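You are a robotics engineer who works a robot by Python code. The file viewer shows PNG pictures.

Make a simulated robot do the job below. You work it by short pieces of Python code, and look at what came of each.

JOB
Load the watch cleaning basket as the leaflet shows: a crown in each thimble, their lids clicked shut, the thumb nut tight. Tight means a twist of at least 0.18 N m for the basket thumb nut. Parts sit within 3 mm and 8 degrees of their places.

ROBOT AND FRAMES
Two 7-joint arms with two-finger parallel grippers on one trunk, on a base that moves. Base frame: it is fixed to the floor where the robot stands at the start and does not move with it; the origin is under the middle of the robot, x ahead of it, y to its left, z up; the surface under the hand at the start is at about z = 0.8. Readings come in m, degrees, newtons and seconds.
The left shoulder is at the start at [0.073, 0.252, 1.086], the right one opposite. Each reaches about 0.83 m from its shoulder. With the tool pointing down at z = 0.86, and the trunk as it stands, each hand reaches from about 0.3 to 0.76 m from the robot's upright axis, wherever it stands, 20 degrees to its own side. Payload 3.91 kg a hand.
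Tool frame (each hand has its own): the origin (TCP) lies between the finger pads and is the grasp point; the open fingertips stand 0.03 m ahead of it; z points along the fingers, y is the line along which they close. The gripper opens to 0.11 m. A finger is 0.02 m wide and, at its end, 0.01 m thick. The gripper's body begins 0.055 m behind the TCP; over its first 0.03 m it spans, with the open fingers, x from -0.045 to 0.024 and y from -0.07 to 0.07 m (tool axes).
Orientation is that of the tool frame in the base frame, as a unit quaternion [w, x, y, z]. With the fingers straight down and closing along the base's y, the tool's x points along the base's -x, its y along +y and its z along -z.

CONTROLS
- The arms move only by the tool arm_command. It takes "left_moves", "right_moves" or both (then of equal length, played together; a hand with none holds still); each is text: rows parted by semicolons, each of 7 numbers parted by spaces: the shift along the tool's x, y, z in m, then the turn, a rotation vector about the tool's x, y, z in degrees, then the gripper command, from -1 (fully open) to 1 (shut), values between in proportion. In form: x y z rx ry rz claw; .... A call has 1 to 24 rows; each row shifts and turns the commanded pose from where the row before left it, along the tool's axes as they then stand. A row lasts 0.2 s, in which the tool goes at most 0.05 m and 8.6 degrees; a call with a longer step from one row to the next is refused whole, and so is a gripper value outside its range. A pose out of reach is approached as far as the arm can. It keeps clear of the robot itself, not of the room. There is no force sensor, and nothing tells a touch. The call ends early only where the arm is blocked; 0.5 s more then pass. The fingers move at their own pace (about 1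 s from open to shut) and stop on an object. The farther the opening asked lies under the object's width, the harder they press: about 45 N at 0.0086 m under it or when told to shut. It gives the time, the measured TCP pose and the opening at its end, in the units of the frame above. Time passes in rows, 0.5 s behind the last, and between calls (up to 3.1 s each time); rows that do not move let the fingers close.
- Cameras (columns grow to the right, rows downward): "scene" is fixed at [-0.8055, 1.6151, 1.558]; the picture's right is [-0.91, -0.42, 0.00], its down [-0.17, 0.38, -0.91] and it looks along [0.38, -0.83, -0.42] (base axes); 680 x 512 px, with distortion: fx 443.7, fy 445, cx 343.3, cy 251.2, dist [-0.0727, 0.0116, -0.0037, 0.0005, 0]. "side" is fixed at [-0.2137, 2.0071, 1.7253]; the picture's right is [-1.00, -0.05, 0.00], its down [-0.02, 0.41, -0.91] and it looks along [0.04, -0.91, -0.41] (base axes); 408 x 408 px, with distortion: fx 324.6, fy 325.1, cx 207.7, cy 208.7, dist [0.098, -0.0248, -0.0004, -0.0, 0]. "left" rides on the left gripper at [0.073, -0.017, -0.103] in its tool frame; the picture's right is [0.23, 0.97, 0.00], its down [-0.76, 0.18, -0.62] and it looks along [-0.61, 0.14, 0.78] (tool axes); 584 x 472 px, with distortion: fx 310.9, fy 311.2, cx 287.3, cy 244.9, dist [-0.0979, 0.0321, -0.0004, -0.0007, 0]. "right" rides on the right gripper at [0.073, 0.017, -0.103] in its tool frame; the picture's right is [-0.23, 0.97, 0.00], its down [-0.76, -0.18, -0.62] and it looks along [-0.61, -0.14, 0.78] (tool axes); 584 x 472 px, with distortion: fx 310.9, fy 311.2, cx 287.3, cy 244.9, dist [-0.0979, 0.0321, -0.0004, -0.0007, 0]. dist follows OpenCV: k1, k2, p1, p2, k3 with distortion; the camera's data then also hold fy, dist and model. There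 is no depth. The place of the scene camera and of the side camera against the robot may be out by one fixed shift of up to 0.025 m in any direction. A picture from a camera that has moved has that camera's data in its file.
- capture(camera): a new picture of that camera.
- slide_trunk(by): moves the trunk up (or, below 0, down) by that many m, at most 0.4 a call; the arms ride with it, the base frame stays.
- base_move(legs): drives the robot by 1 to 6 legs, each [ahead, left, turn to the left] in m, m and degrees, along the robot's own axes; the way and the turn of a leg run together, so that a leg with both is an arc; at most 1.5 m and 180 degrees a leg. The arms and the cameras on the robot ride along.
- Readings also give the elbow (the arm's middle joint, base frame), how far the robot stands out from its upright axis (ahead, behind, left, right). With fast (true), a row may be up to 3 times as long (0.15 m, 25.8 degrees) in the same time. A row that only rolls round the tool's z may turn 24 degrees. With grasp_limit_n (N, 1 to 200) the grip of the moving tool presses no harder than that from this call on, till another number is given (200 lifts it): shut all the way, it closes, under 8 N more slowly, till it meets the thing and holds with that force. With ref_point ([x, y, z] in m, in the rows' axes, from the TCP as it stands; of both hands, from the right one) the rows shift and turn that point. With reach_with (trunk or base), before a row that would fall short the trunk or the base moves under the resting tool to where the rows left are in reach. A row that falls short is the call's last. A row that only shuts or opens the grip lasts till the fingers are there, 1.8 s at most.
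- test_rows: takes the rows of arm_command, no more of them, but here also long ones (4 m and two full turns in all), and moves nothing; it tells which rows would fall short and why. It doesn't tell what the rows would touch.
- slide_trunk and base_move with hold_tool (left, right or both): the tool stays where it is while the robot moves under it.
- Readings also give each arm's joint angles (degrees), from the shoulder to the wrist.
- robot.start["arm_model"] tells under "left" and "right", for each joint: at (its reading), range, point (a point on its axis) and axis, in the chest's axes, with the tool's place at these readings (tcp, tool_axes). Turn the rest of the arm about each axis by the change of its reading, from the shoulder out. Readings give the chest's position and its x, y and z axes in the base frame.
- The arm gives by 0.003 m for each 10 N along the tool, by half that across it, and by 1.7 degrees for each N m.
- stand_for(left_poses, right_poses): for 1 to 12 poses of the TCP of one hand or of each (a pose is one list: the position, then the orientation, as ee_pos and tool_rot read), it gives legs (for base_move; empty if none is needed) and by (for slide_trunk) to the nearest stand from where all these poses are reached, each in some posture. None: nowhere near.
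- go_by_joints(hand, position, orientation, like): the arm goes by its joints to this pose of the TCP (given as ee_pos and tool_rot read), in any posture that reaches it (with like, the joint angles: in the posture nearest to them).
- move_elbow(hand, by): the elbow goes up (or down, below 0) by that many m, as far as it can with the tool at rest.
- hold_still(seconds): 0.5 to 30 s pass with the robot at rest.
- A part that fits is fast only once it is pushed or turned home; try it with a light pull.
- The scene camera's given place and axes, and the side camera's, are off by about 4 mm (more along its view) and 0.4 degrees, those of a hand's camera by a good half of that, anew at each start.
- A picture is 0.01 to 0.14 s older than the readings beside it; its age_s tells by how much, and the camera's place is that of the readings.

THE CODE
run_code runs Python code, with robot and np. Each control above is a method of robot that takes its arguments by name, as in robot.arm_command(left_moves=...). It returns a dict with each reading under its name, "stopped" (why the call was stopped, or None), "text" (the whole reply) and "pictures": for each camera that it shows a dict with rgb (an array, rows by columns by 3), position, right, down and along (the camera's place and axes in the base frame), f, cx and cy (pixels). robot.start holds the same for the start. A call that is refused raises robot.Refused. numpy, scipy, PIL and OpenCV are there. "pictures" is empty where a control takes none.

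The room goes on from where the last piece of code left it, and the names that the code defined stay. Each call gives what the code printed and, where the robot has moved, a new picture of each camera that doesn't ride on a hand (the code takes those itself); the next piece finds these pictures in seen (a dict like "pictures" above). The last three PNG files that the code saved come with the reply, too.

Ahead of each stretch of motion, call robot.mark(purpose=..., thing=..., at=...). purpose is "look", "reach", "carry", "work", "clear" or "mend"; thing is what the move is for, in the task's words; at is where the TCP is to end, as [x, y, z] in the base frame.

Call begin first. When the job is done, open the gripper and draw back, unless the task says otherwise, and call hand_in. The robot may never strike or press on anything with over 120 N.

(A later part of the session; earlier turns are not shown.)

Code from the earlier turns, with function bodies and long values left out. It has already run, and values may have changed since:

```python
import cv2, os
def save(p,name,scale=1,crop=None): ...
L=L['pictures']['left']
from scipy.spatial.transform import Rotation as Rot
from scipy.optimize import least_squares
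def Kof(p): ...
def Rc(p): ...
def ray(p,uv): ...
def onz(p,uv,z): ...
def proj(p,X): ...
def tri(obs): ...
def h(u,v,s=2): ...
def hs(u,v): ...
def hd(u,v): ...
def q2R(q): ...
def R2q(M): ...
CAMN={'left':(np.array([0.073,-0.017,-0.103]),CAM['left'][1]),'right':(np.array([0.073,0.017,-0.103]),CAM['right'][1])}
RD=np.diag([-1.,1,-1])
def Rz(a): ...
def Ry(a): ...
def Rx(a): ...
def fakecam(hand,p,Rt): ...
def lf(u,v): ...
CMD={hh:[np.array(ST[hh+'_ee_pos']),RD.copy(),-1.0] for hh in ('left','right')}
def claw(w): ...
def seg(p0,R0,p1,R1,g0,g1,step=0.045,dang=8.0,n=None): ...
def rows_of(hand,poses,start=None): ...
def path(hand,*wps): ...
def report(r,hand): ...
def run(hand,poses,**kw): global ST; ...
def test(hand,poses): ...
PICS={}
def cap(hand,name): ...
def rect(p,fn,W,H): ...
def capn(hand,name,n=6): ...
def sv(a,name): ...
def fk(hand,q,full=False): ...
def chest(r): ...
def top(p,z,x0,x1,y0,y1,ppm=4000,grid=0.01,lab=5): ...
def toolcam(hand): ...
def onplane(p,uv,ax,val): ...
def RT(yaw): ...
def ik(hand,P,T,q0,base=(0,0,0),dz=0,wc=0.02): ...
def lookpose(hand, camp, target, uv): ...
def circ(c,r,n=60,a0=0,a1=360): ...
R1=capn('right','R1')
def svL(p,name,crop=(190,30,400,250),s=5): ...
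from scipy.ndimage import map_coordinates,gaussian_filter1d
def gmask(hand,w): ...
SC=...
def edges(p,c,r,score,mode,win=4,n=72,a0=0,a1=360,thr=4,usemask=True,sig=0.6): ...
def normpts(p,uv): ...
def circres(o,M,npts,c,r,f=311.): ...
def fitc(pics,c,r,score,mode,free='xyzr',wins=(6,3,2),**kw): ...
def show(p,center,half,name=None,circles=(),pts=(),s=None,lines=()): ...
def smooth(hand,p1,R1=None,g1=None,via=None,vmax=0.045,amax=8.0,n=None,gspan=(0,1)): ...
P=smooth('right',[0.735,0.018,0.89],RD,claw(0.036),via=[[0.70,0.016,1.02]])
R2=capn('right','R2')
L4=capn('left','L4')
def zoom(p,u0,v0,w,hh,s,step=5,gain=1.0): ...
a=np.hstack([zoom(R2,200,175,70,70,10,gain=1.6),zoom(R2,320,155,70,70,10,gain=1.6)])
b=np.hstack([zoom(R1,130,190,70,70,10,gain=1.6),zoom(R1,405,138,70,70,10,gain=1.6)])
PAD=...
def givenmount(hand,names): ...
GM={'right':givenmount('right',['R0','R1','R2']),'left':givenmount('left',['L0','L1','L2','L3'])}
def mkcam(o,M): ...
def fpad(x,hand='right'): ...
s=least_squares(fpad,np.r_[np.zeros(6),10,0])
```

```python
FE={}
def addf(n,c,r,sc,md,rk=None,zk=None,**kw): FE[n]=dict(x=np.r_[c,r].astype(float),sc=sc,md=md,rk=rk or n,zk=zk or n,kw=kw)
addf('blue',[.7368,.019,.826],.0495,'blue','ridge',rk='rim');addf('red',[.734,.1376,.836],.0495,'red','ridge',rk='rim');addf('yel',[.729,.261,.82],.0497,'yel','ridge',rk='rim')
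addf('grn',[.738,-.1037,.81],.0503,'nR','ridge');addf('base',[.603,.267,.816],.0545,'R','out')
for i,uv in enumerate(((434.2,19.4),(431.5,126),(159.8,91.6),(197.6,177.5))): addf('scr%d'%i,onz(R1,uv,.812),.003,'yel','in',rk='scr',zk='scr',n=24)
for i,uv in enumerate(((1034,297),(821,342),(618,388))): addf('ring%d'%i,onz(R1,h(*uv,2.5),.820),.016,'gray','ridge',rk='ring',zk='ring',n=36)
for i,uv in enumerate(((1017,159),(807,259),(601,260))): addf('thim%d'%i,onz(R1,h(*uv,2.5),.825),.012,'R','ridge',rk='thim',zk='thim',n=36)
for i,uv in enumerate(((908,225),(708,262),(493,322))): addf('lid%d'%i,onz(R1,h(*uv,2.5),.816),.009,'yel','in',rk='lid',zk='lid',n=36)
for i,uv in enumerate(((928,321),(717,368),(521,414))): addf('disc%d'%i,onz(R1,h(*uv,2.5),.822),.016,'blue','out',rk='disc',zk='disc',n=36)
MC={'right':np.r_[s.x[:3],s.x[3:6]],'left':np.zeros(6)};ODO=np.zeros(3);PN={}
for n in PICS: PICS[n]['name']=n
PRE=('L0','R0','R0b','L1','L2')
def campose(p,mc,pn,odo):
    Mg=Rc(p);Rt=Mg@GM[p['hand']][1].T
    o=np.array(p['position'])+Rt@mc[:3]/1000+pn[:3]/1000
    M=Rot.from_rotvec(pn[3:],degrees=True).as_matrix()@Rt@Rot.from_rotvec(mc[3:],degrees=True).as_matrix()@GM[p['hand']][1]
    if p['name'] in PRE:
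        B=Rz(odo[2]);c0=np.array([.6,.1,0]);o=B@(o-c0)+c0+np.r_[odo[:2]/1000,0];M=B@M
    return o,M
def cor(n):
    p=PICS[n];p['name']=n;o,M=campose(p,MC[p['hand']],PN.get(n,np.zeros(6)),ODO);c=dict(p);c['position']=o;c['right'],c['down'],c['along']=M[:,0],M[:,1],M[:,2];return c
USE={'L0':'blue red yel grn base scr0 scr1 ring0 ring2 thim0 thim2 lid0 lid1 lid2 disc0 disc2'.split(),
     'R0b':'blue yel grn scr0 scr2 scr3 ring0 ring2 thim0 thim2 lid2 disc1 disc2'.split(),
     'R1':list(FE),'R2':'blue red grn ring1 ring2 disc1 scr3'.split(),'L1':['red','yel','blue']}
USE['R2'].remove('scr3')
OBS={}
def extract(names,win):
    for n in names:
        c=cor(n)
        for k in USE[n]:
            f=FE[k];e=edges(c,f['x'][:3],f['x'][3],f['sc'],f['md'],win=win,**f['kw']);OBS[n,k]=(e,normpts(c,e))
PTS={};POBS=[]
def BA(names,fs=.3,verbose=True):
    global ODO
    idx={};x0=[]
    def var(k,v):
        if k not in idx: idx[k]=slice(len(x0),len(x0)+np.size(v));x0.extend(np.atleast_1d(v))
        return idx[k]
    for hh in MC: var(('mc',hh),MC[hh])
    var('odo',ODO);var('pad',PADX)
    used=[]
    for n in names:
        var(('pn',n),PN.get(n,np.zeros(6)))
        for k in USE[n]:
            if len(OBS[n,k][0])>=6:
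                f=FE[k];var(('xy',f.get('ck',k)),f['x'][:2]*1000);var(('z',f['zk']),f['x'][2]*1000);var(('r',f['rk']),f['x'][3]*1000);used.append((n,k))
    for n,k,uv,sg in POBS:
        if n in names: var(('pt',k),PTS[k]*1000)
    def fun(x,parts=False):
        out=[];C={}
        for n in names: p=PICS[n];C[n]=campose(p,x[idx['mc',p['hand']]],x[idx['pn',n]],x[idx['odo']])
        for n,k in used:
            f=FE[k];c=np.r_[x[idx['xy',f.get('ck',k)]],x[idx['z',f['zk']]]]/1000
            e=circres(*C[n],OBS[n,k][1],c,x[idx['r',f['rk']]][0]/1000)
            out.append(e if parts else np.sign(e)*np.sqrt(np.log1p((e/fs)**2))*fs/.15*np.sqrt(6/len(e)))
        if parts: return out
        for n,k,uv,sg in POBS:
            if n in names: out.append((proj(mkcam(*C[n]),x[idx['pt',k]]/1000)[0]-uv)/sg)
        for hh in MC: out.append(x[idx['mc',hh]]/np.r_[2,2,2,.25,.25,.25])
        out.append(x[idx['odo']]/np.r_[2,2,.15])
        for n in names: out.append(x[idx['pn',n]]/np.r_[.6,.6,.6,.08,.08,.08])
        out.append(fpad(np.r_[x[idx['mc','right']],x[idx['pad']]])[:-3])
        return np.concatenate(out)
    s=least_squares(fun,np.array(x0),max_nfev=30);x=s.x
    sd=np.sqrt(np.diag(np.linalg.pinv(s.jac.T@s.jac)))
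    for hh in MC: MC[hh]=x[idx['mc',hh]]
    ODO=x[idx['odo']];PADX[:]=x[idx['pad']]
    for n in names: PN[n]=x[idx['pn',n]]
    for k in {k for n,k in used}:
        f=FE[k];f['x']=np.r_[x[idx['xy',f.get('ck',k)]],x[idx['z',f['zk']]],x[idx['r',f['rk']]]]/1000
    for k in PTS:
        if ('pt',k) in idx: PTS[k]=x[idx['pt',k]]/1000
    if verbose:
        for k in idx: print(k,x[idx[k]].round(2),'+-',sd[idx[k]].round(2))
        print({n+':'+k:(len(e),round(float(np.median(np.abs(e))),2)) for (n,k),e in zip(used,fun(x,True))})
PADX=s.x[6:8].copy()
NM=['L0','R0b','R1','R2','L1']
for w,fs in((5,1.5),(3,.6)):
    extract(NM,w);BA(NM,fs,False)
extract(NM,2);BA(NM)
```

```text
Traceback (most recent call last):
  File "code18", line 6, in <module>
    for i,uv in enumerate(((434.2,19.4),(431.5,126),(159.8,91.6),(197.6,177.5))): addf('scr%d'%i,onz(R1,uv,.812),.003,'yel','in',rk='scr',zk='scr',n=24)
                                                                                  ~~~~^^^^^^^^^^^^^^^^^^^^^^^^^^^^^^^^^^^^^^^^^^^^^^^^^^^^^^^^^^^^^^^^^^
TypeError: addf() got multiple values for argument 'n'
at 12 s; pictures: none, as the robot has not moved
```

```python
FE={}
def addf(name,c,r,sc,md,rk=None,zk=None,ck=None,**kw): FE[name]=dict(x=np.r_[c,r].astype(float),sc=sc,md=md,rk=rk or name,zk=zk or name,ck=ck or name,kw=kw)
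addf('blue',[.7368,.019,.826],.0495,'blue','ridge',rk='rim');addf('red',[.734,.1376,.836],.0495,'red','ridge',rk='rim');addf('yel',[.729,.261,.82],.0497,'yel','ridge',rk='rim')
addf('grn',[.738,-.1037,.81],.0503,'nR','ridge');addf('base',[.603,.267,.816],.0545,'R','out')
for i,uv in enumerate(((434.2,19.4),(431.5,126),(159.8,91.6),(197.6,177.5))): addf('scr%d'%i,onz(R1,uv,.812),.003,'yel','in',rk='scr',zk='scr',n=24)
for i,uv in enumerate(((1034,297),(821,342),(618,388))): addf('ring%d'%i,onz(R1,h(*uv,2.5),.820),.016,'gray','ridge',rk='ring',zk='ring',n=36)
for i,uv in enumerate(((1017,159),(807,259),(601,260))): addf('thim%d'%i,onz(R1,h(*uv,2.5),.825),.012,'R','ridge',rk='thim',zk='thim',n=36)
for i,uv in enumerate(((908,225),(708,262),(493,322))): addf('lid%d'%i,onz(R1,h(*uv,2.5),.816),.009,'yel','in',rk='lid',zk='lid',n=36)
for i,uv in enumerate(((928,321),(717,368),(521,414))): addf('disc%d'%i,onz(R1,h(*uv,2.5),.822),.016,'blue','out',rk='disc',zk='disc',n=36)
MC={'right':np.r_[s.x[:3],s.x[3:6]],'left':np.zeros(6)};ODO=np.zeros(3);PN={};PADX=s.x[6:8].copy()
for n in PICS: PICS[n]['name']=n
PRE=('L0','R0','R0b','L1','L2')
def campose(p,mc,pn,odo):
    Mg=Rc(p);Rt=Mg@GM[p['hand']][1].T
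    o=np.array(p['position'])+Rt@mc[:3]/1000+pn[:3]/1000
    M=Rot.from_rotvec(pn[3:],degrees=True).as_matrix()@Rt@Rot.from_rotvec(mc[3:],degrees=True).as_matrix()@GM[p['hand']][1]
    if p['name'] in PRE:
        B=Rz(odo[2]);c0=np.array([.6,.1,0]);o=B@(o-c0)+c0+np.r_[odo[:2]/1000,0];M=B@M
    return o,M
def cor(n):
    p=PICS[n];p['name']=n;o,M=campose(p,MC[p['hand']],PN.get(n,np.zeros(6)),ODO);c=dict(p);c['position']=o;c['right'],c['down'],c['along']=M[:,0],M[:,1],M[:,2];return c
USE={'L0':'blue red yel grn base scr0 scr1 ring0 ring2 thim0 thim2 lid0 lid1 lid2 disc0 disc2'.split(),
     'R0b':'blue yel grn scr0 scr2 scr3 ring0 ring2 thim0 thim2 lid2 disc1 disc2'.split(),
     'R1':list(FE),'R2':'blue red grn ring1 ring2 disc1'.split(),'L1':['red','yel','blue']}
OBS={}
def extract(names,win):
    for n in names:
        c=cor(n)
        for k in USE[n]:
            f=FE[k];e=edges(c,f['x'][:3],f['x'][3],f['sc'],f['md'],win=win,**f['kw']);OBS[n,k]=(e,normpts(c,e))
PTS={};POBS=[]
def BA(names,fs=.3,verbose=True):
    global ODO
    idx={};x0=[]
    def var(k,v):
        if k not in idx: idx[k]=slice(len(x0),len(x0)+np.size(v));x0.extend(np.atleast_1d(v))
        return idx[k]
    for hh in MC: var(('mc',hh),MC[hh])
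    var('odo',ODO);var('pad',PADX)
    used=[]
    for n in names:
        var(('pn',n),PN.get(n,np.zeros(6)))
        for k in USE[n]:
            if len(OBS[n,k][0])>=6:
                f=FE[k];var(('xy',f['ck']),f['x'][:2]*1000);var(('z',f['zk']),f['x'][2]*1000);var(('r',f['rk']),f['x'][3]*1000);used.append((n,k))
    for n,k,uv,sg in POBS:
        if n in names: var(('pt',k),PTS[k]*1000)
    def fun(x,parts=False):
        out=[];C={}
        for n in names: p=PICS[n];C[n]=campose(p,x[idx['mc',p['hand']]],x[idx['pn',n]],x[idx['odo']])
        for n,k in used:
            f=FE[k];c=np.r_[x[idx['xy',f['ck']]],x[idx['z',f['zk']]]]/1000
            e=circres(*C[n],OBS[n,k][1],c,x[idx['r',f['rk']]][0]/1000)
            out.append(e if parts else np.sign(e)*np.sqrt(np.log1p((e/fs)**2))*fs/.15*np.sqrt(6/len(e)))
        if parts: return out
        for n,k,uv,sg in POBS:
            if n in names: out.append((proj(mkcam(*C[n]),x[idx['pt',k]]/1000)[0]-uv)/sg)
        for hh in MC: out.append(x[idx['mc',hh]]/np.r_[2,2,2,.25,.25,.25])
        out.append(x[idx['odo']]/np.r_[2,2,.15])
        for n in names: out.append(x[idx['pn',n]]/np.r_[.6,.6,.6,.08,.08,.08])
        out.append(fpad(np.r_[x[idx['mc','right']],x[idx['pad']]])[:-3])
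        return np.concatenate(out)
    s=least_squares(fun,np.array(x0),max_nfev=30);x=s.x
    sd=np.sqrt(np.diag(np.linalg.pinv(s.jac.T@s.jac)))
    for hh in MC: MC[hh]=x[idx['mc',hh]]
    ODO=x[idx['odo']];PADX[:]=x[idx['pad']]
    for n in names: PN[n]=x[idx['pn',n]]
    for k in {k for n,k in used}:
        f=FE[k];f['x']=np.r_[x[idx['xy',f['ck']]],x[idx['z',f['zk']]],x[idx['r',f['rk']]]]/1000
    for k in PTS:
        if ('pt',k) in idx: PTS[k]=x[idx['pt',k]]/1000
    if verbose:
        for k in idx:
            if verbose is True or verbose(k): print(k,x[idx[k]].round(2),'+-',sd[idx[k]].round(2))
        print({n+':'+k:(len(e),round(float(np.median(np.abs(e))),2)) for (n,k),e in zip(used,fun(x,True)) if np.median(np.abs(e))>.15})
NM=['L0','R0b','R1','R2','L1']
for w,fs in((5,1.5),(3,.6)):
    extract(NM,w);BA(NM,fs,False)
extract(NM,2);BA(NM)
```

```text
('mc', 'right') [-0.12 -1.94  1.11  0.22 -0.15  0.13] +- [0.27 0.2  0.39 0.06 0.08 0.07]
('mc', 'left') [ 1.01 -0.22 -0.95 -0.24  0.14 -0.16] +- [0.95 1.11 0.83 0.07 0.1  0.1 ]
odo [ 0.11 -0.47  0.02] +- [0.96 0.88 0.08]
pad [9.7  1.08] +- [0.07 0.13]
('pn', 'L0') [ 0.26  0.02  0.26 -0.   -0.04  0.02] +- [0.52 0.52 0.53 0.06 0.07 0.06]
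('xy', 'blue') [743.87  15.19] +- [0.65 0.49]
('z', 'blue') [815.02] +- [0.86]
('r', 'rim') [50.81] +- [0.11]
('xy', 'red') [741.81 137.05] +- [0.66 0.55]
('z', 'red') [823.87] +- [0.84]
('xy', 'yel') [733.75 261.14] +- [0.76 0.71]
('z', 'yel') [812.39] +- [0.87]
('xy', 'grn') [ 744.   -109.96] +- [0.7  0.59]
('z', 'grn') [800.37] +- [0.92]
('r', 'grn') [51.3] +- [0.13]
('xy', 'base') [605.07 265.95] +- [0.68 0.75]
('z', 'base') [811.55] +- [0.96]
('r', 'base') [54.97] +- [0.14]
('xy', 'scr0') [549.26 184.44] +- [0.59 0.62]
('z', 'scr') [805.09] +- [0.89]
('r', 'scr') [2.77] +- [0.03]
('xy', 'scr1') [673.92 184.34] +- [0.66 0.61]
('xy', 'ring0') [656.11 157.47] +- [0.61 0.56]
('z', 'ring') [814.47] +- [0.86]
('r', 'ring') [15.89] +- [0.04]
('xy', 'ring2') [656.12 -70.77] +- [0.57 0.51]
('xy', 'thim0') [586.77 147.81] +- [0.57 0.56]
('z', 'thim') [820.1] +- [0.87]
('r', 'thim') [12.34] +- [0.04]
('xy', 'thim2') [587.32 -57.63] +- [0.54 0.51]
('xy', 'lid0') [606.37  95.5 ] +- [0.55 0.5 ]
('z', 'lid') [812.41] +- [0.89]
('r', 'lid') [9.36] +- [0.04]
('xy', 'lid1') [602.1   -5.63] +- [0.54 0.48]
('xy', 'lid2') [ 604.64 -124.47] +- [0.57 0.57]
('xy', 'disc0') [656.4  100.41] +- [0.59 0.51]
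('z', 'disc') [815.77] +- [0.87]
('r', 'disc') [16.37] +- [0.05]
('xy', 'disc2') [ 656.62 -128.25] +- [0.61 0.58]
('pn', 'R0b') [-0.03 -0.02  0.48  0.03 -0.04 -0.04] +- [0.56 0.57 0.48 0.06 0.06 0.07]
('xy', 'scr2') [ 549.34 -153.87] +- [0.59 0.62]
('xy', 'scr3') [ 673.98 -153.88] +- [0.66 0.62]
('xy', 'disc1') [656.85 -14.15] +- [0.56 0.48]
('pn', 'R1') [-0.08  0.29 -0.36  0.03  0.03 -0.01] +- [0.49 0.47 0.42 0.05 0.06 0.06]
('xy', 'ring1') [655.88  43.35] +- [0.56 0.47]
('xy', 'thim1') [611.67  43.26] +- [0.55 0.48]
('pn', 'R2') [ 0.07 -0.25 -0.05 -0.07 -0.01  0.02] +- [0.5  0.47 0.5  0.06 0.06 0.06]
('pn', 'L1') [-0.22 -0.04 -0.33  0.02  0.05  0.01] +- [0.53 0.54 0.54 0.06 0.07 0.06]
{'L0:disc0': (29, 0.28), 'L0:disc2': (29, 0.6), 'R0b:ring0': (36, 0.19), 'R0b:ring2': (36, 0.18), 'R0b:thim0': (36, 0.3), 'R0b:thim2': (22, 0.19), 'R0b:lid2': (36, 0.24), 'R0b:disc1': (8, 0.39), 'R0b:disc2': (27, 0.22), 'R1:scr0': (24, 0.2), 'R1:ring1': (36, 0.16), 'R1:thim0': (36, 0.17), 'R1:disc0': (36, 0.19), 'R1:disc1': (36, 0.21), 'R2:grn': (67, 0.28), 'R2:ring1': (10, 0.2), 'R2:ring2': (36, 0.28)}
at 12 s; pictures: none, as the robot has not moved
```

```python
c2=cor('R2');c3=cor('L3')
bx=FE['blue']['x'];rx=FE['red']['x'];gx=FE['grn']['x'];ba=FE['base']['x']
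for nm,x,sc in(('blue',bx,'blue'),('red',rx,'red'),('grn',gx,'grn')):
    z0=x[2] if nm!='grn' else .810
    o=fitc([c2],[x[0],x[1],z0],.0042,'max','in',free='xyr',n=24,wins=(3,2));print(nm,'bore',o[0],o[2])
    o=fitc([c2],[x[0],x[1],z0],.0042,'max','in',free='zr',n=24,wins=(3,2));print(nm,'bore',o[0],o[2])
    o=fitc([c2],[x[0],x[1],z0],.008 if nm!='grn' else .01,sc,'out',free='zr',n=24,wins=(3,2),a0=-70,a1=70);print(nm,'hub',o[0],o[2])
seats=[]
for a in(0,120,240):
    o=fitc([c2],[bx[0]+.028*np.cos(np.radians(a)),bx[1]+.028*np.sin(np.radians(a)),.802],.0195,'dark','ridge',free='xyr',wins=(5,3,2));seats.append(o[0]);print('blue seat',a,o[0],o[0][:2]-bx[:2],len(o[1][0]),o[2])
print(np.mean(seats,0))
for a in(0,120,240):
    o=fitc([c2],[rx[0]+.030*np.cos(np.radians(a)),rx[1]+.030*np.sin(np.radians(a)),.802],.015,'dark','ridge',free='xyr',wins=(5,3,2));seats.append(o[0]);print('red seat',a,o[0],o[0][:2]-rx[:2],len(o[1][0]),o[2])
print(np.mean(seats[3:],0))
show(c2,bx[:3],100,'a.png',circles=[bx]+seats+[np.r_[bx[:3],.0075]])
im=show(c3,[.605,.264,.84],90,circles=[ba,np.r_[ba[:2],.80,ba[3]],rx,bx]+[FE[k]['x'] for k in('thim0','ring0','scr0')],lines=[[[ba[0],ba[1],ba[2]],[ba[0],ba[1],.885]]]);sv(im[::-1,::-1],'b.png')
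print('spindle top',tri([(cor('L0'),h(651,466)),(cor('R1'),h(1356,171,2.5)),(c3,(288.7,152.2))]))
```

```text
blue bore [0.7442 0.0151 0.815  0.0043] 0.14637200162064032
blue bore [0.7439 0.0152 0.8156 0.0043] 0.1480463337006135
blue hub [0.7439 0.0152 0.8157 0.0078] 0.06135980677223763
red bore [0.742  0.1373 0.8239 0.0043] 0.2315976807375218
red bore [0.7418 0.137  0.8242 0.0043] 0.2375368311642208
red hub [0.7418 0.137  0.824  0.008 ] 0.037646304113372234
grn bore [ 0.7437 -0.1089  0.81    0.0042] 0.053539493287750366
grn bore [ 0.744  -0.11    0.8088  0.0042] 0.249092122629042
grn hub [ 0.744  -0.11    0.8085  0.011 ] 0.09480190378798463
blue seat 0 [0.7726 0.0154 0.802  0.0201] [0.0288 0.0002] 44 0.20911939379675068
blue seat 120 [0.7292 0.0404 0.802  0.0199] [-0.0147  0.0252] 69 0.2543895925351333
blue seat 240 [ 0.7299 -0.0093  0.802   0.02  ] [-0.014  -0.0245] 63 0.48491804412480016
[0.7439 0.0155 0.802  0.02  ]
red seat 0 [0.7708 0.1345 0.802  0.0144] [ 0.029  -0.0025] 70 0.19729909939515783
red seat 120 [0.7293 0.1631 0.802  0.0144] [-0.0125  0.026 ] 71 0.24484188898477438
red seat 240 [0.7254 0.113  0.802  0.0143] [-0.0164 -0.0241] 64 0.2638366724185688
[0.7418 0.1369 0.802  0.0144]
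spindle top (array([0.6055, 0.2657, 0.8845]), [array([0. , 0.1]), array([0.1, 0.6]), array([-0.5, -0.4])])
at 12 s; pictures: a.png, b.png
```

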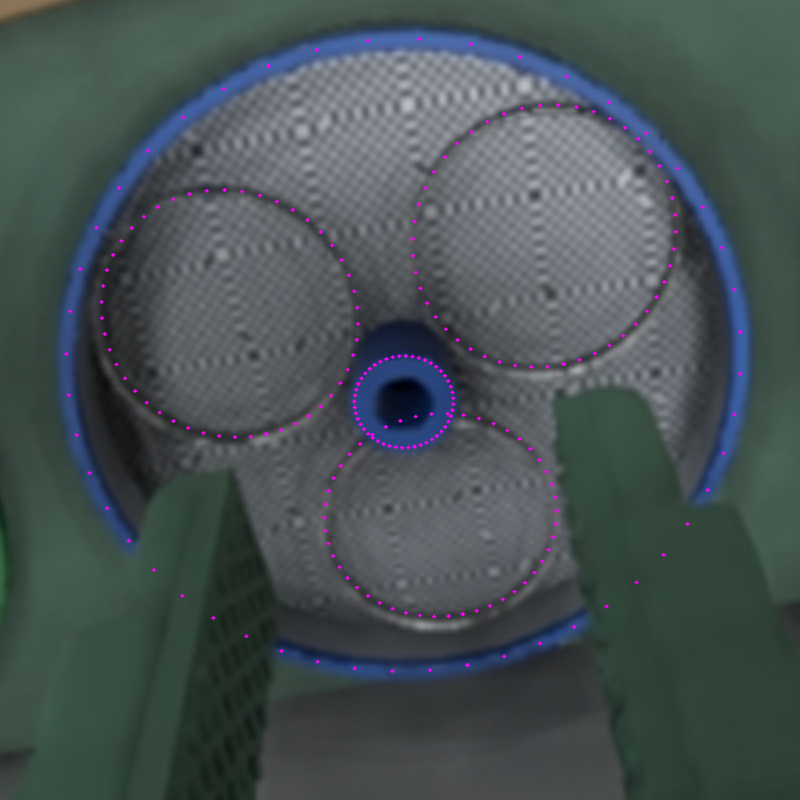

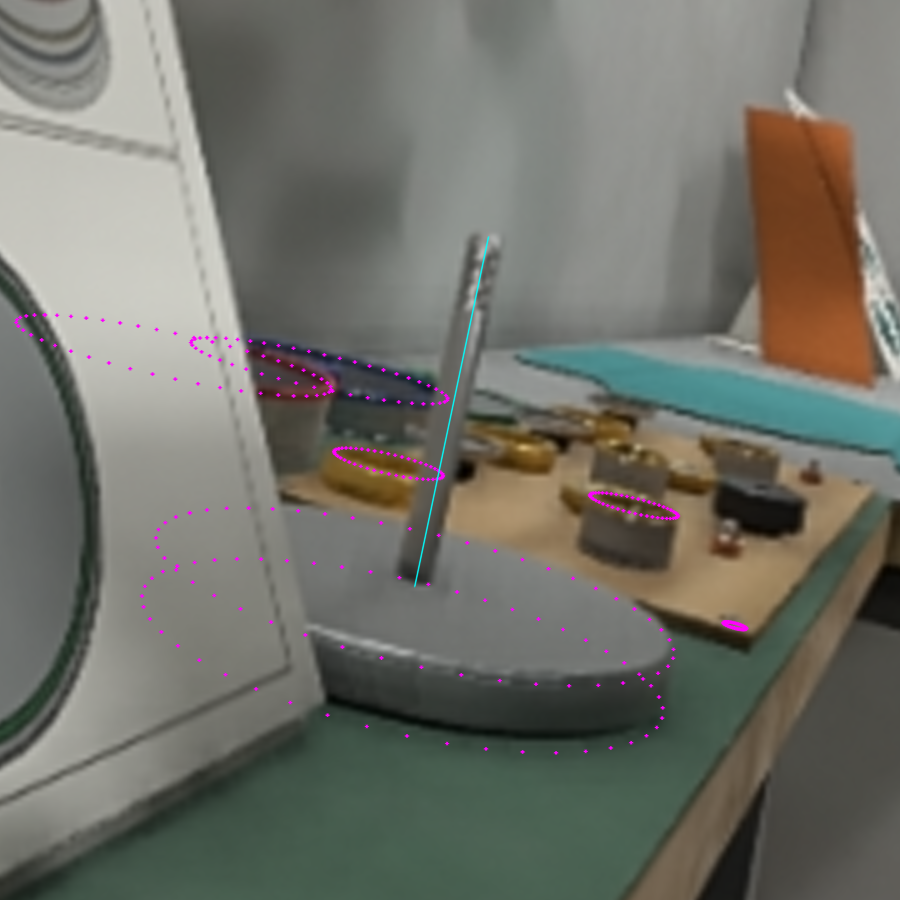

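```python
def mount(hand='right'):
    return GM[hand][0]+MC[hand][:3]/1000,Rot.from_rotvec(MC[hand][3:],degrees=True).as_matrix()@GM[hand][1]
def toolpose(n):
    c=cor(n);t,M=mount(c['hand']);Rt=Rc(c)@M.T;return c['position']-Rt@t,Rt
def offs(n,pr=True):
    p,Rt=toolpose(n);pc,Rcm=PICS[n]['cmd'];dp=p-pc;dr=Rot.from_matrix(Rt@Rcm.T).as_rotvec(degrees=True)
    if pr: print(n,'tool',p,'minus cmd',(dp*1000).round(2),'rot',dr.round(2),'minus ee',((p-PICS[n]['ee'])*1000).round(2))
    return dp,dr
for n in('R0b','R1','R2'): offs(n)
dp,dr=offs('R2')
def comp(p,Rt,dp,dr): return np.array(p)-dp,Rot.from_rotvec(-np.array(dr),degrees=True).as_matrix()@Rt
p,Rg=comp([bx[0],bx[1],0.8360],RD,dp,dr)
robot.mark(purpose='reach',thing='blue tray',at=p.round(4).tolist())
r=run('right',smooth('right',p,Rg,claw(0.028),via=[[p[0],p[1],0.87]],vmax=.02))
R3=capn('right','R3',3)
USE['R3']=['blue','red','grn']
def locate(n,feats=None,wins=(4,2),sp=1.0,sr=.1,pr=True):
    p=PICS[n];p['name']=n
    if feats is not None: USE[n]=feats.split() if isinstance(feats,str) else list(feats)
    for w in wins:
        extract([n],w);ks=[k for k in USE[n] if len(OBS[n,k][0])>=6];fs=.3 if w<=2 else .8
        def fun(x,parts=False):
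            C=campose(p,MC[p['hand']],x,ODO);out=[]
            for k in ks:
                f=FE[k];e=circres(*C,OBS[n,k][1],f['x'][:3],f['x'][3])
                out.append(e if parts else np.sign(e)*np.sqrt(np.log1p((e/fs)**2))*fs/.15*np.sqrt(6/len(e)))
            return out if parts else np.concatenate(out+[x/np.r_[sp,sp,sp,sr,sr,sr]])
        s=least_squares(fun,PN.get(n,np.zeros(6)));PN[n]=s.x
    if pr: print(n,'pn',s.x.round(2),'sd',np.sqrt(np.diag(np.linalg.inv(s.jac.T@s.jac))).round(2),{k:(len(e),round(float(np.median(np.abs(e))),2)) for k,e in zip(ks,fun(s.x,True))})
    return offs(n,pr)
locate('R3');save(R3,'R3.png',2.5,(0,0,584,340))
```

```text
R0b tool [ 0.394  -0.1789  1.1248] minus cmd [-0.33 -0.58 -0.01] rot [ 0.11 -0.01 -0.16] minus ee [-0.43 -0.28  0.09]
R1 tool [0.5746 0.01   1.125 ] minus cmd [0.23 0.11 0.53] rot [ 0.12 -0.01 -0.1 ] minus ee [0.23 0.11 0.53]
R2 tool [0.7366 0.0166 0.8901] minus cmd [ 1.6  -1.41  0.06] rot [ 0.23 -0.12  0.  ] minus ee [ 0.4  -0.41 -0.44]
R2 tool [0.7366 0.0166 0.8901] minus cmd [ 1.6  -1.41  0.06] rot [ 0.23 -0.12  0.  ] minus ee [ 0.4  -0.41 -0.44]
right t=13.9 pos [0.7431 0.018  0.8361] err mm [0.8 1.4 0.2] rot err [-0.12 -0.12 -0.11] w 0.0282 stopped None q [117.4, 32.5, -95.8, 88.3, -92.6, 82.7, -123.8]
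R3 pn [ 1.2  -0.24 -1.93  0.02 -0.17  0.08] sd [0.12 0.13 0.11 0.03 0.06 0.04] {'blue': (47, 0.2), 'red': (28, 0.08), 'grn': (55, 0.28)}
R3 tool [0.744  0.0167 0.8354] minus cmd [ 1.69  0.08 -0.52] rot [-0.05 -0.15 -0.02] minus ee [ 0.85 -1.33 -0.68]
at 14 s; pictures: scene, side, R3.png
```

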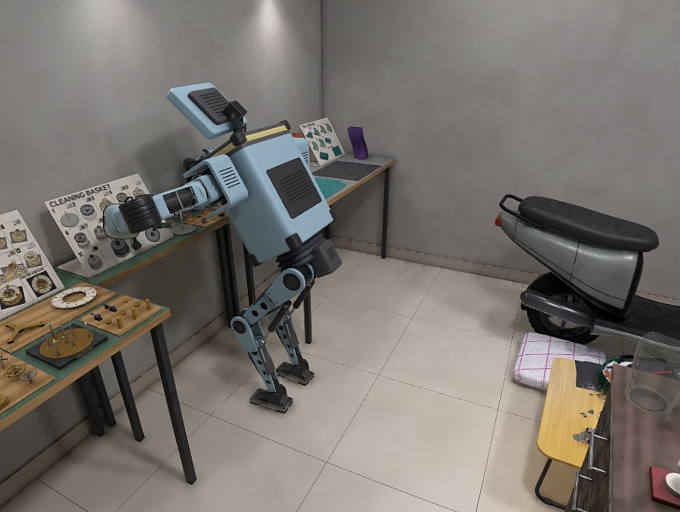

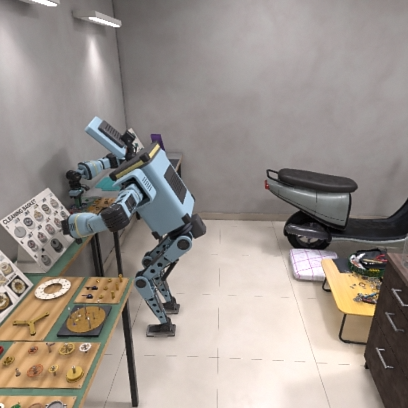

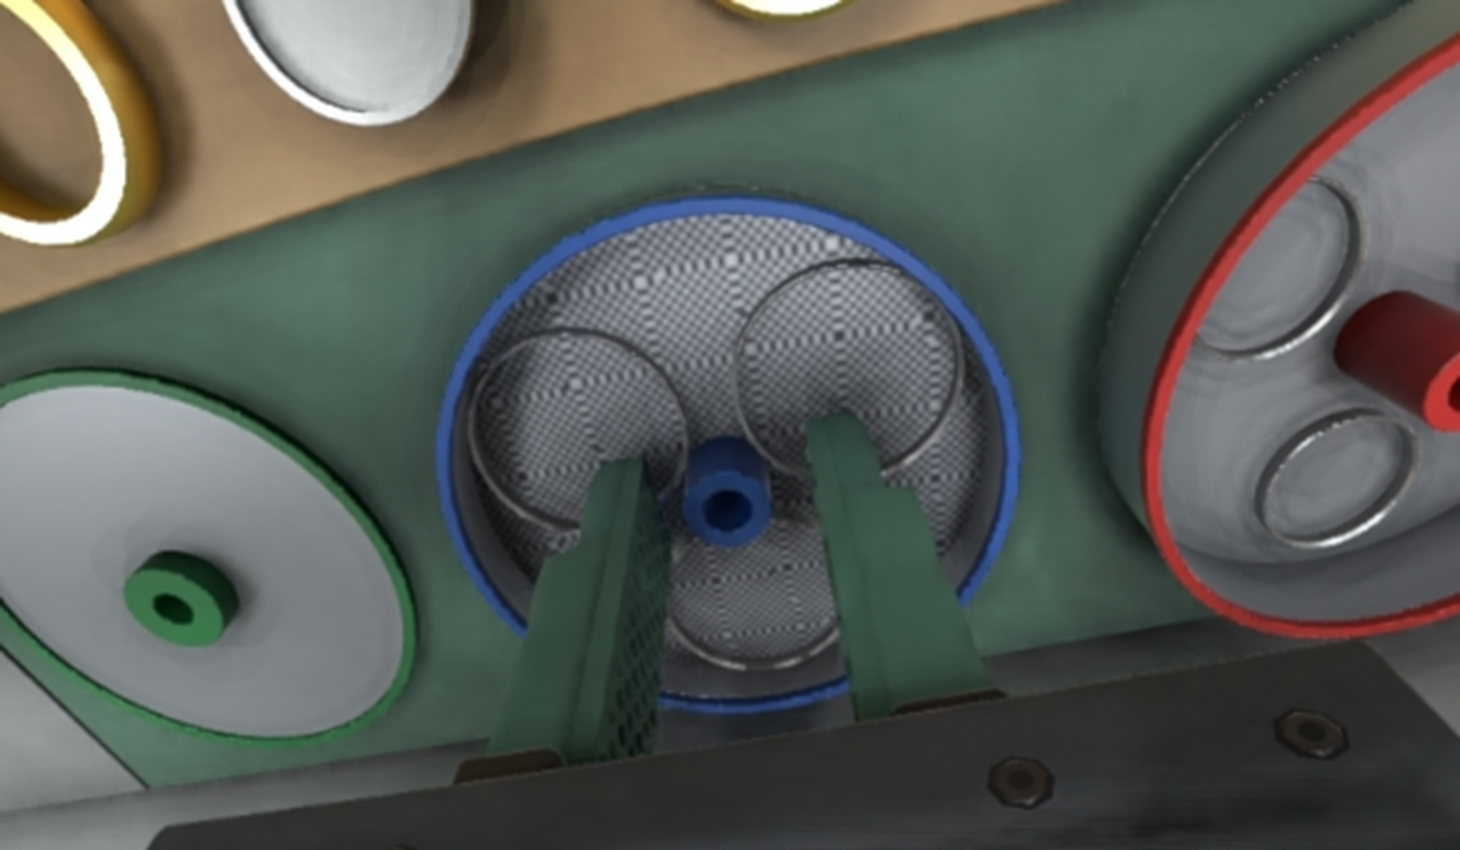

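```python
def grip(hand,g,limit=None,extra=0):
    p,Rm,_=CMD[hand];kw={} if limit is None else dict(grasp_limit_n=limit)
    return run(hand,[(p,Rm,g)]*(1+extra),**kw)
r=grip('right',1.0,20)
R4=capn('right','R4',3)
SC.update({'cb':lambda a:100*(a[...,2]-a[...,0])/(a[...,2]+a[...,0]+20),'cr':lambda a:100*(a[...,0]-a[...,1])/(a[...,0]+a[...,1]+20),
           'cy':lambda a:100*(a[...,0]-a[...,2])/(a[...,2]+a[...,0]+20),'cg':lambda a:100*(a[...,1]-a[...,0])/(a[...,1]+a[...,0]+20)})
_edges=edges
def edges(p,c,r,score,mode,win=4,hw=.0012,**kw):
    if mode!='band': return _edges(p,c,r,score,mode,win=win,**kw)
    n=kw.get('n',72);a0=kw.get('a0',0);a1=kw.get('a1',360);thr=kw.get('thr',3)
    img=SC[score](np.asarray(p['rgb'],float));t=np.radians(np.linspace(a0,a1,n,endpoint=(a1-a0)<360))
    P=lambda tt,rr:np.stack([c[0]+rr*np.cos(tt),c[1]+rr*np.sin(tt),c[2]+0*tt],1)
    uv=proj(p,P(t,r));tg=proj(p,P(t+.01,r))-proj(p,P(t-.01,r));tg/=np.linalg.norm(tg,axis=1)[:,None];nr=np.stack([tg[:,1],-tg[:,0]],1)
    hp=hw*311/((P(t,r)-p['position'])@p['along'])
    s=np.arange(-14,14.01,.25);prof=0
    for o in(-.7,0,.7):
        Q=uv[:,None]+nr[:,None]*s[None,:,None]+tg[:,None]*o;prof=prof+map_coordinates(img,[Q[...,1],Q[...,0]],order=3,mode='nearest')/3
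    g=gaussian_filter1d(prof,2.4,axis=1,order=1)*4;m=gmask(p['hand'],p['w']) if kw.get('usemask',True) else np.zeros((472,584));out=[]
    def pk(y,k): return s[k]+.25*(y[k-1]-y[k+1])/(2*(y[k-1]-2*y[k]+y[k+1])-1e-9)
    for i in range(len(t)):
        u,v=uv[i]
        if not(6<u<577 and 6<v<468) or m[int(v),int(u)]: continue
        W=min(12,win+hp[i]*1.3+.7);ii=np.where(np.abs(s)<=W)[0]
        k1=ii[np.argmax(g[i,ii])];k2=ii[np.argmin(g[i,ii])]
        if k1 in(ii[0],ii[-1]) or k2 in(ii[0],ii[-1]) or k1>=k2 or min(g[i,k1],-g[i,k2])<thr or s[k2]-s[k1]>hp[i]*3.2+2: continue
        out.append(uv[i]+nr[i]*(pk(g[i],k1)+pk(g[i],k2))/2)
    return np.array(out).reshape(-1,2)
for k,sc in(('blue','blue'),('red','red'),('yel','yel')): FE[k]['sc']=sc;FE[k]['md']='band'
c=cor('R3')
for sc in('blue','cb'):
    o=fitc([c],bx[:3],bx[3],sc,'band',free='xyz',wins=(3,2));print(sc,o[0],len(o[1][0]),o[2])
for sc in('red','cr'):
    o=fitc([c2],rx[:3],rx[3],sc,'band',free='xyz',wins=(3,2));print(sc,o[0],len(o[1][0]),o[2])
sv(zoom(R3,160,60,270,240,5,10),'a.png');save(R4,'R4.png',2.5,(0,0,584,340))
```

```text
right t=15.0 pos [0.7431 0.0179 0.836 ] err mm [0.8 1.3 0.1] rot err [-0.12 -0.12 -0.11] w 0.0145 stopped None q [117.4, 32.6, -95.8, 88.3, -92.6, 82.7, -123.8]
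blue [0.7434 0.0151 0.8152 0.0508] 47 0.18028849882368767
cb [0.7434 0.0151 0.8146 0.0508] 47 0.19028152888563454
red [0.7419 0.137  0.8234 0.0508] 54 0.17334701128696792
cr [0.7418 0.1368 0.8235 0.0508] 54 0.18014261328165437
at 15 s; pictures: scene, side, a.png, R4.png
```

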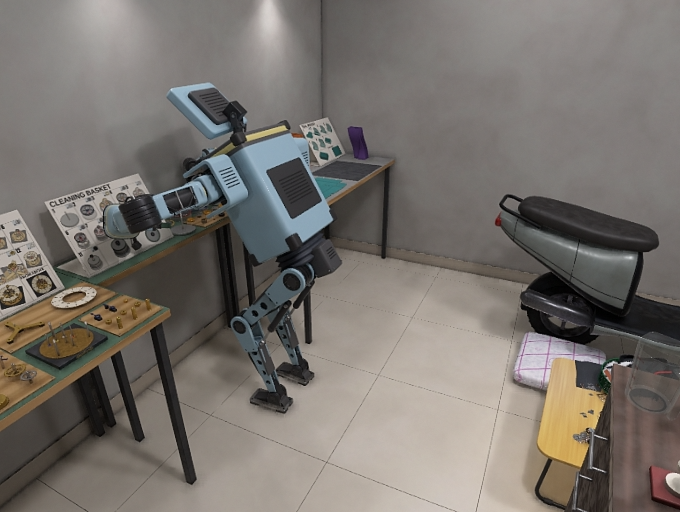

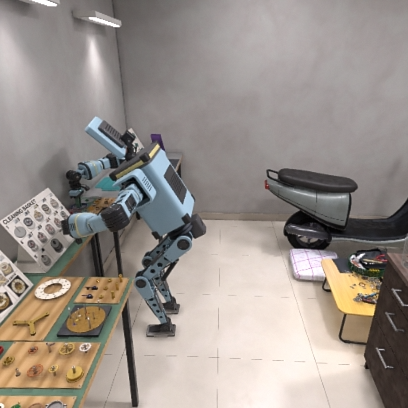

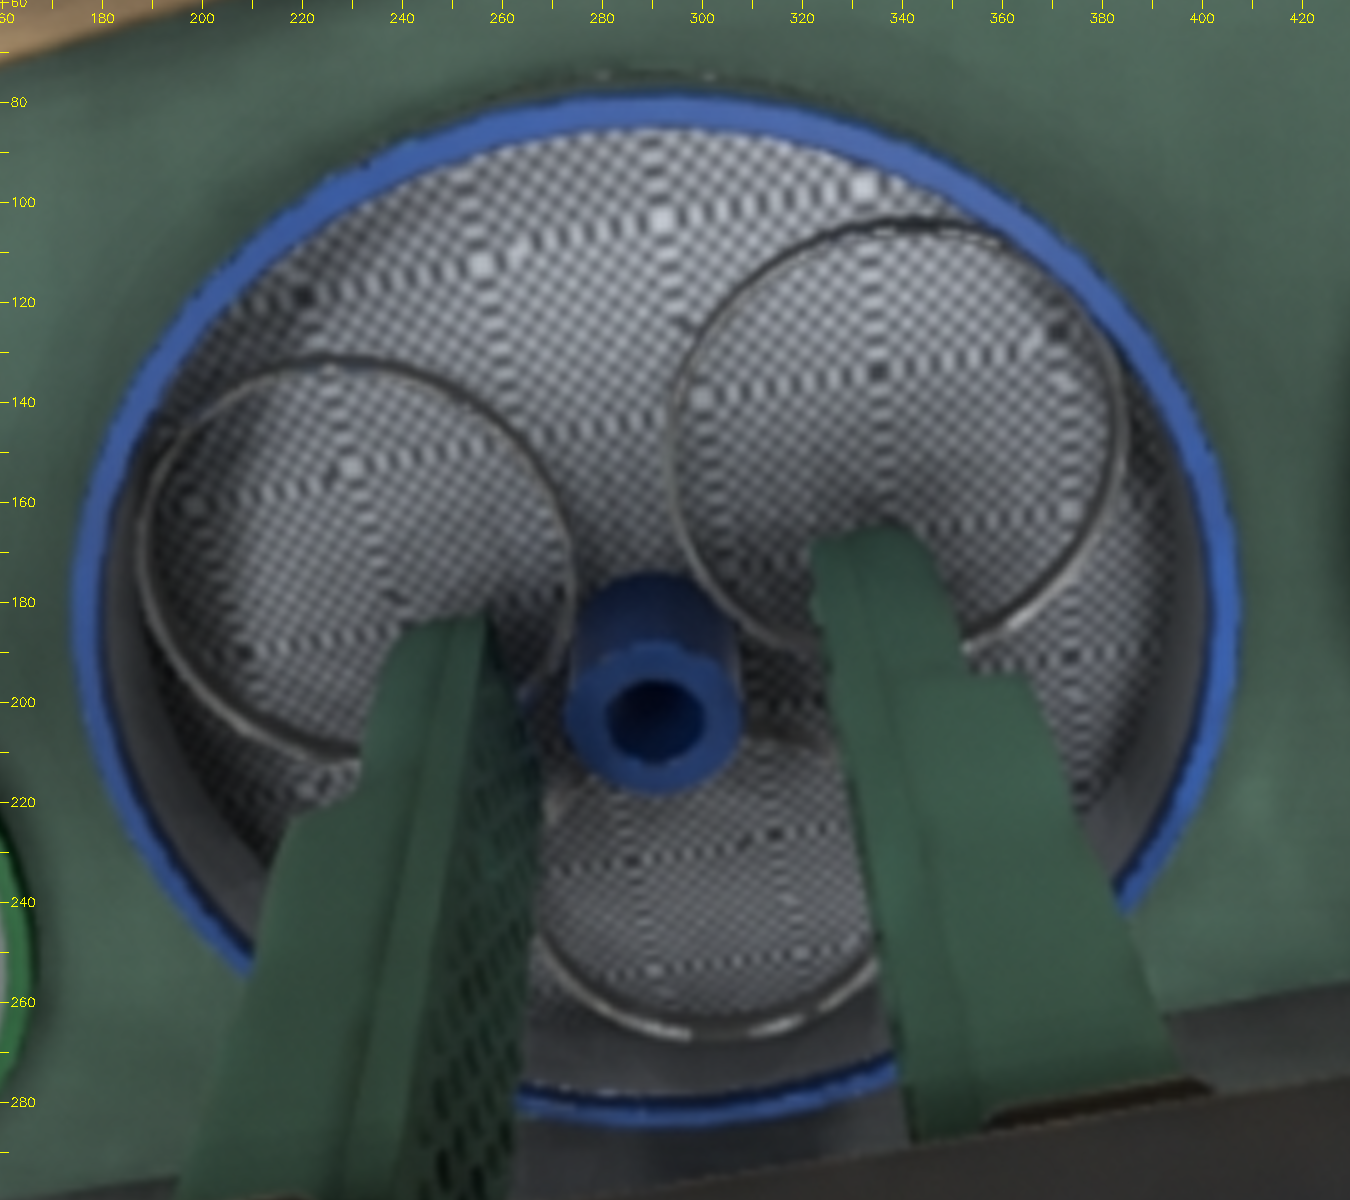

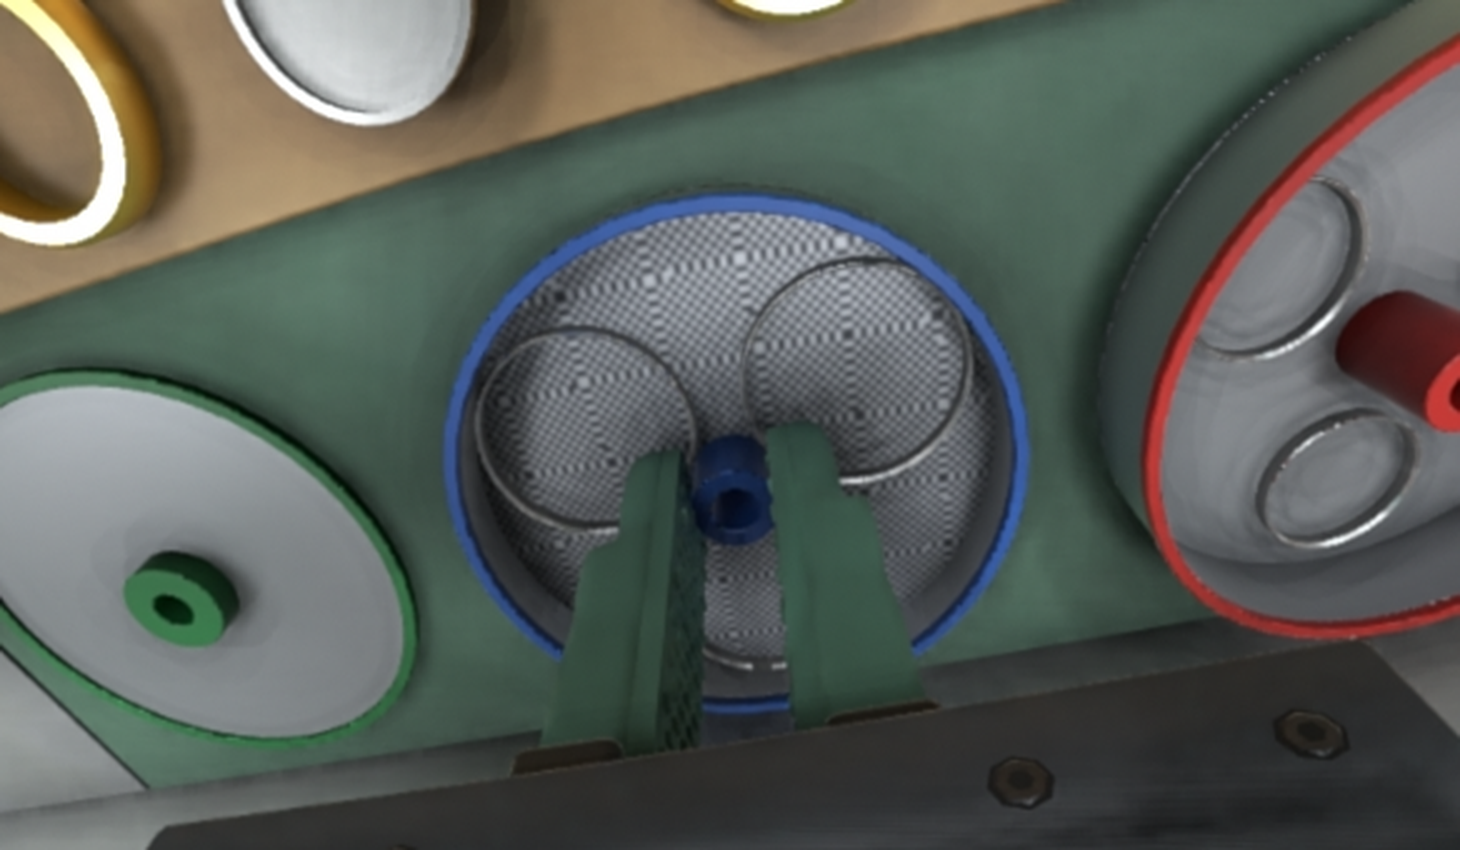

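```python
SP=FE['base']['x'][:2].copy()
tgt=np.r_[SP-[.001,0],0.930]
P=smooth('right',tgt,RD,via=[[.743,.017,.96],[.61,.255,.96]],vmax=.04);print(len(P),[p[0].round(3) for p in P]);test('right',P)
robot.mark(purpose='carry',thing='blue tray',at=[round(SP[0],4),round(SP[1],4),0.847])
r=run('right',P)
R5=capn('right','R5',4);L5=capn('left','L5',4);save(R5,'R5.png',2.5,(0,0,584,340));svL(L5,'L5.png')
```

```text
10 [array([0.741, 0.02 , 0.859]), array([0.731, 0.037, 0.891]), array([0.716, 0.064, 0.914]), array([0.699, 0.095, 0.929]), array([0.681, 0.128, 0.939]), array([0.662, 0.161, 0.944]), array([0.644, 0.195, 0.947]), array([0.625, 0.229, 0.945]), array([0.61 , 0.255, 0.939]), array([0.604, 0.266, 0.93 ])]
every row is in reach
right t=17.4 pos [0.6029 0.2685 0.93  ] err mm [-1.2  2.6  0. ] rot err [ 0.23 -0.23 -0.23] w 0.0144 stopped None q [127.3, 1.0, -90.4, 93.2, -83.7, 89.2, -87.7]
at 17 s; pictures: scene, side, R5.png, L5.png
```

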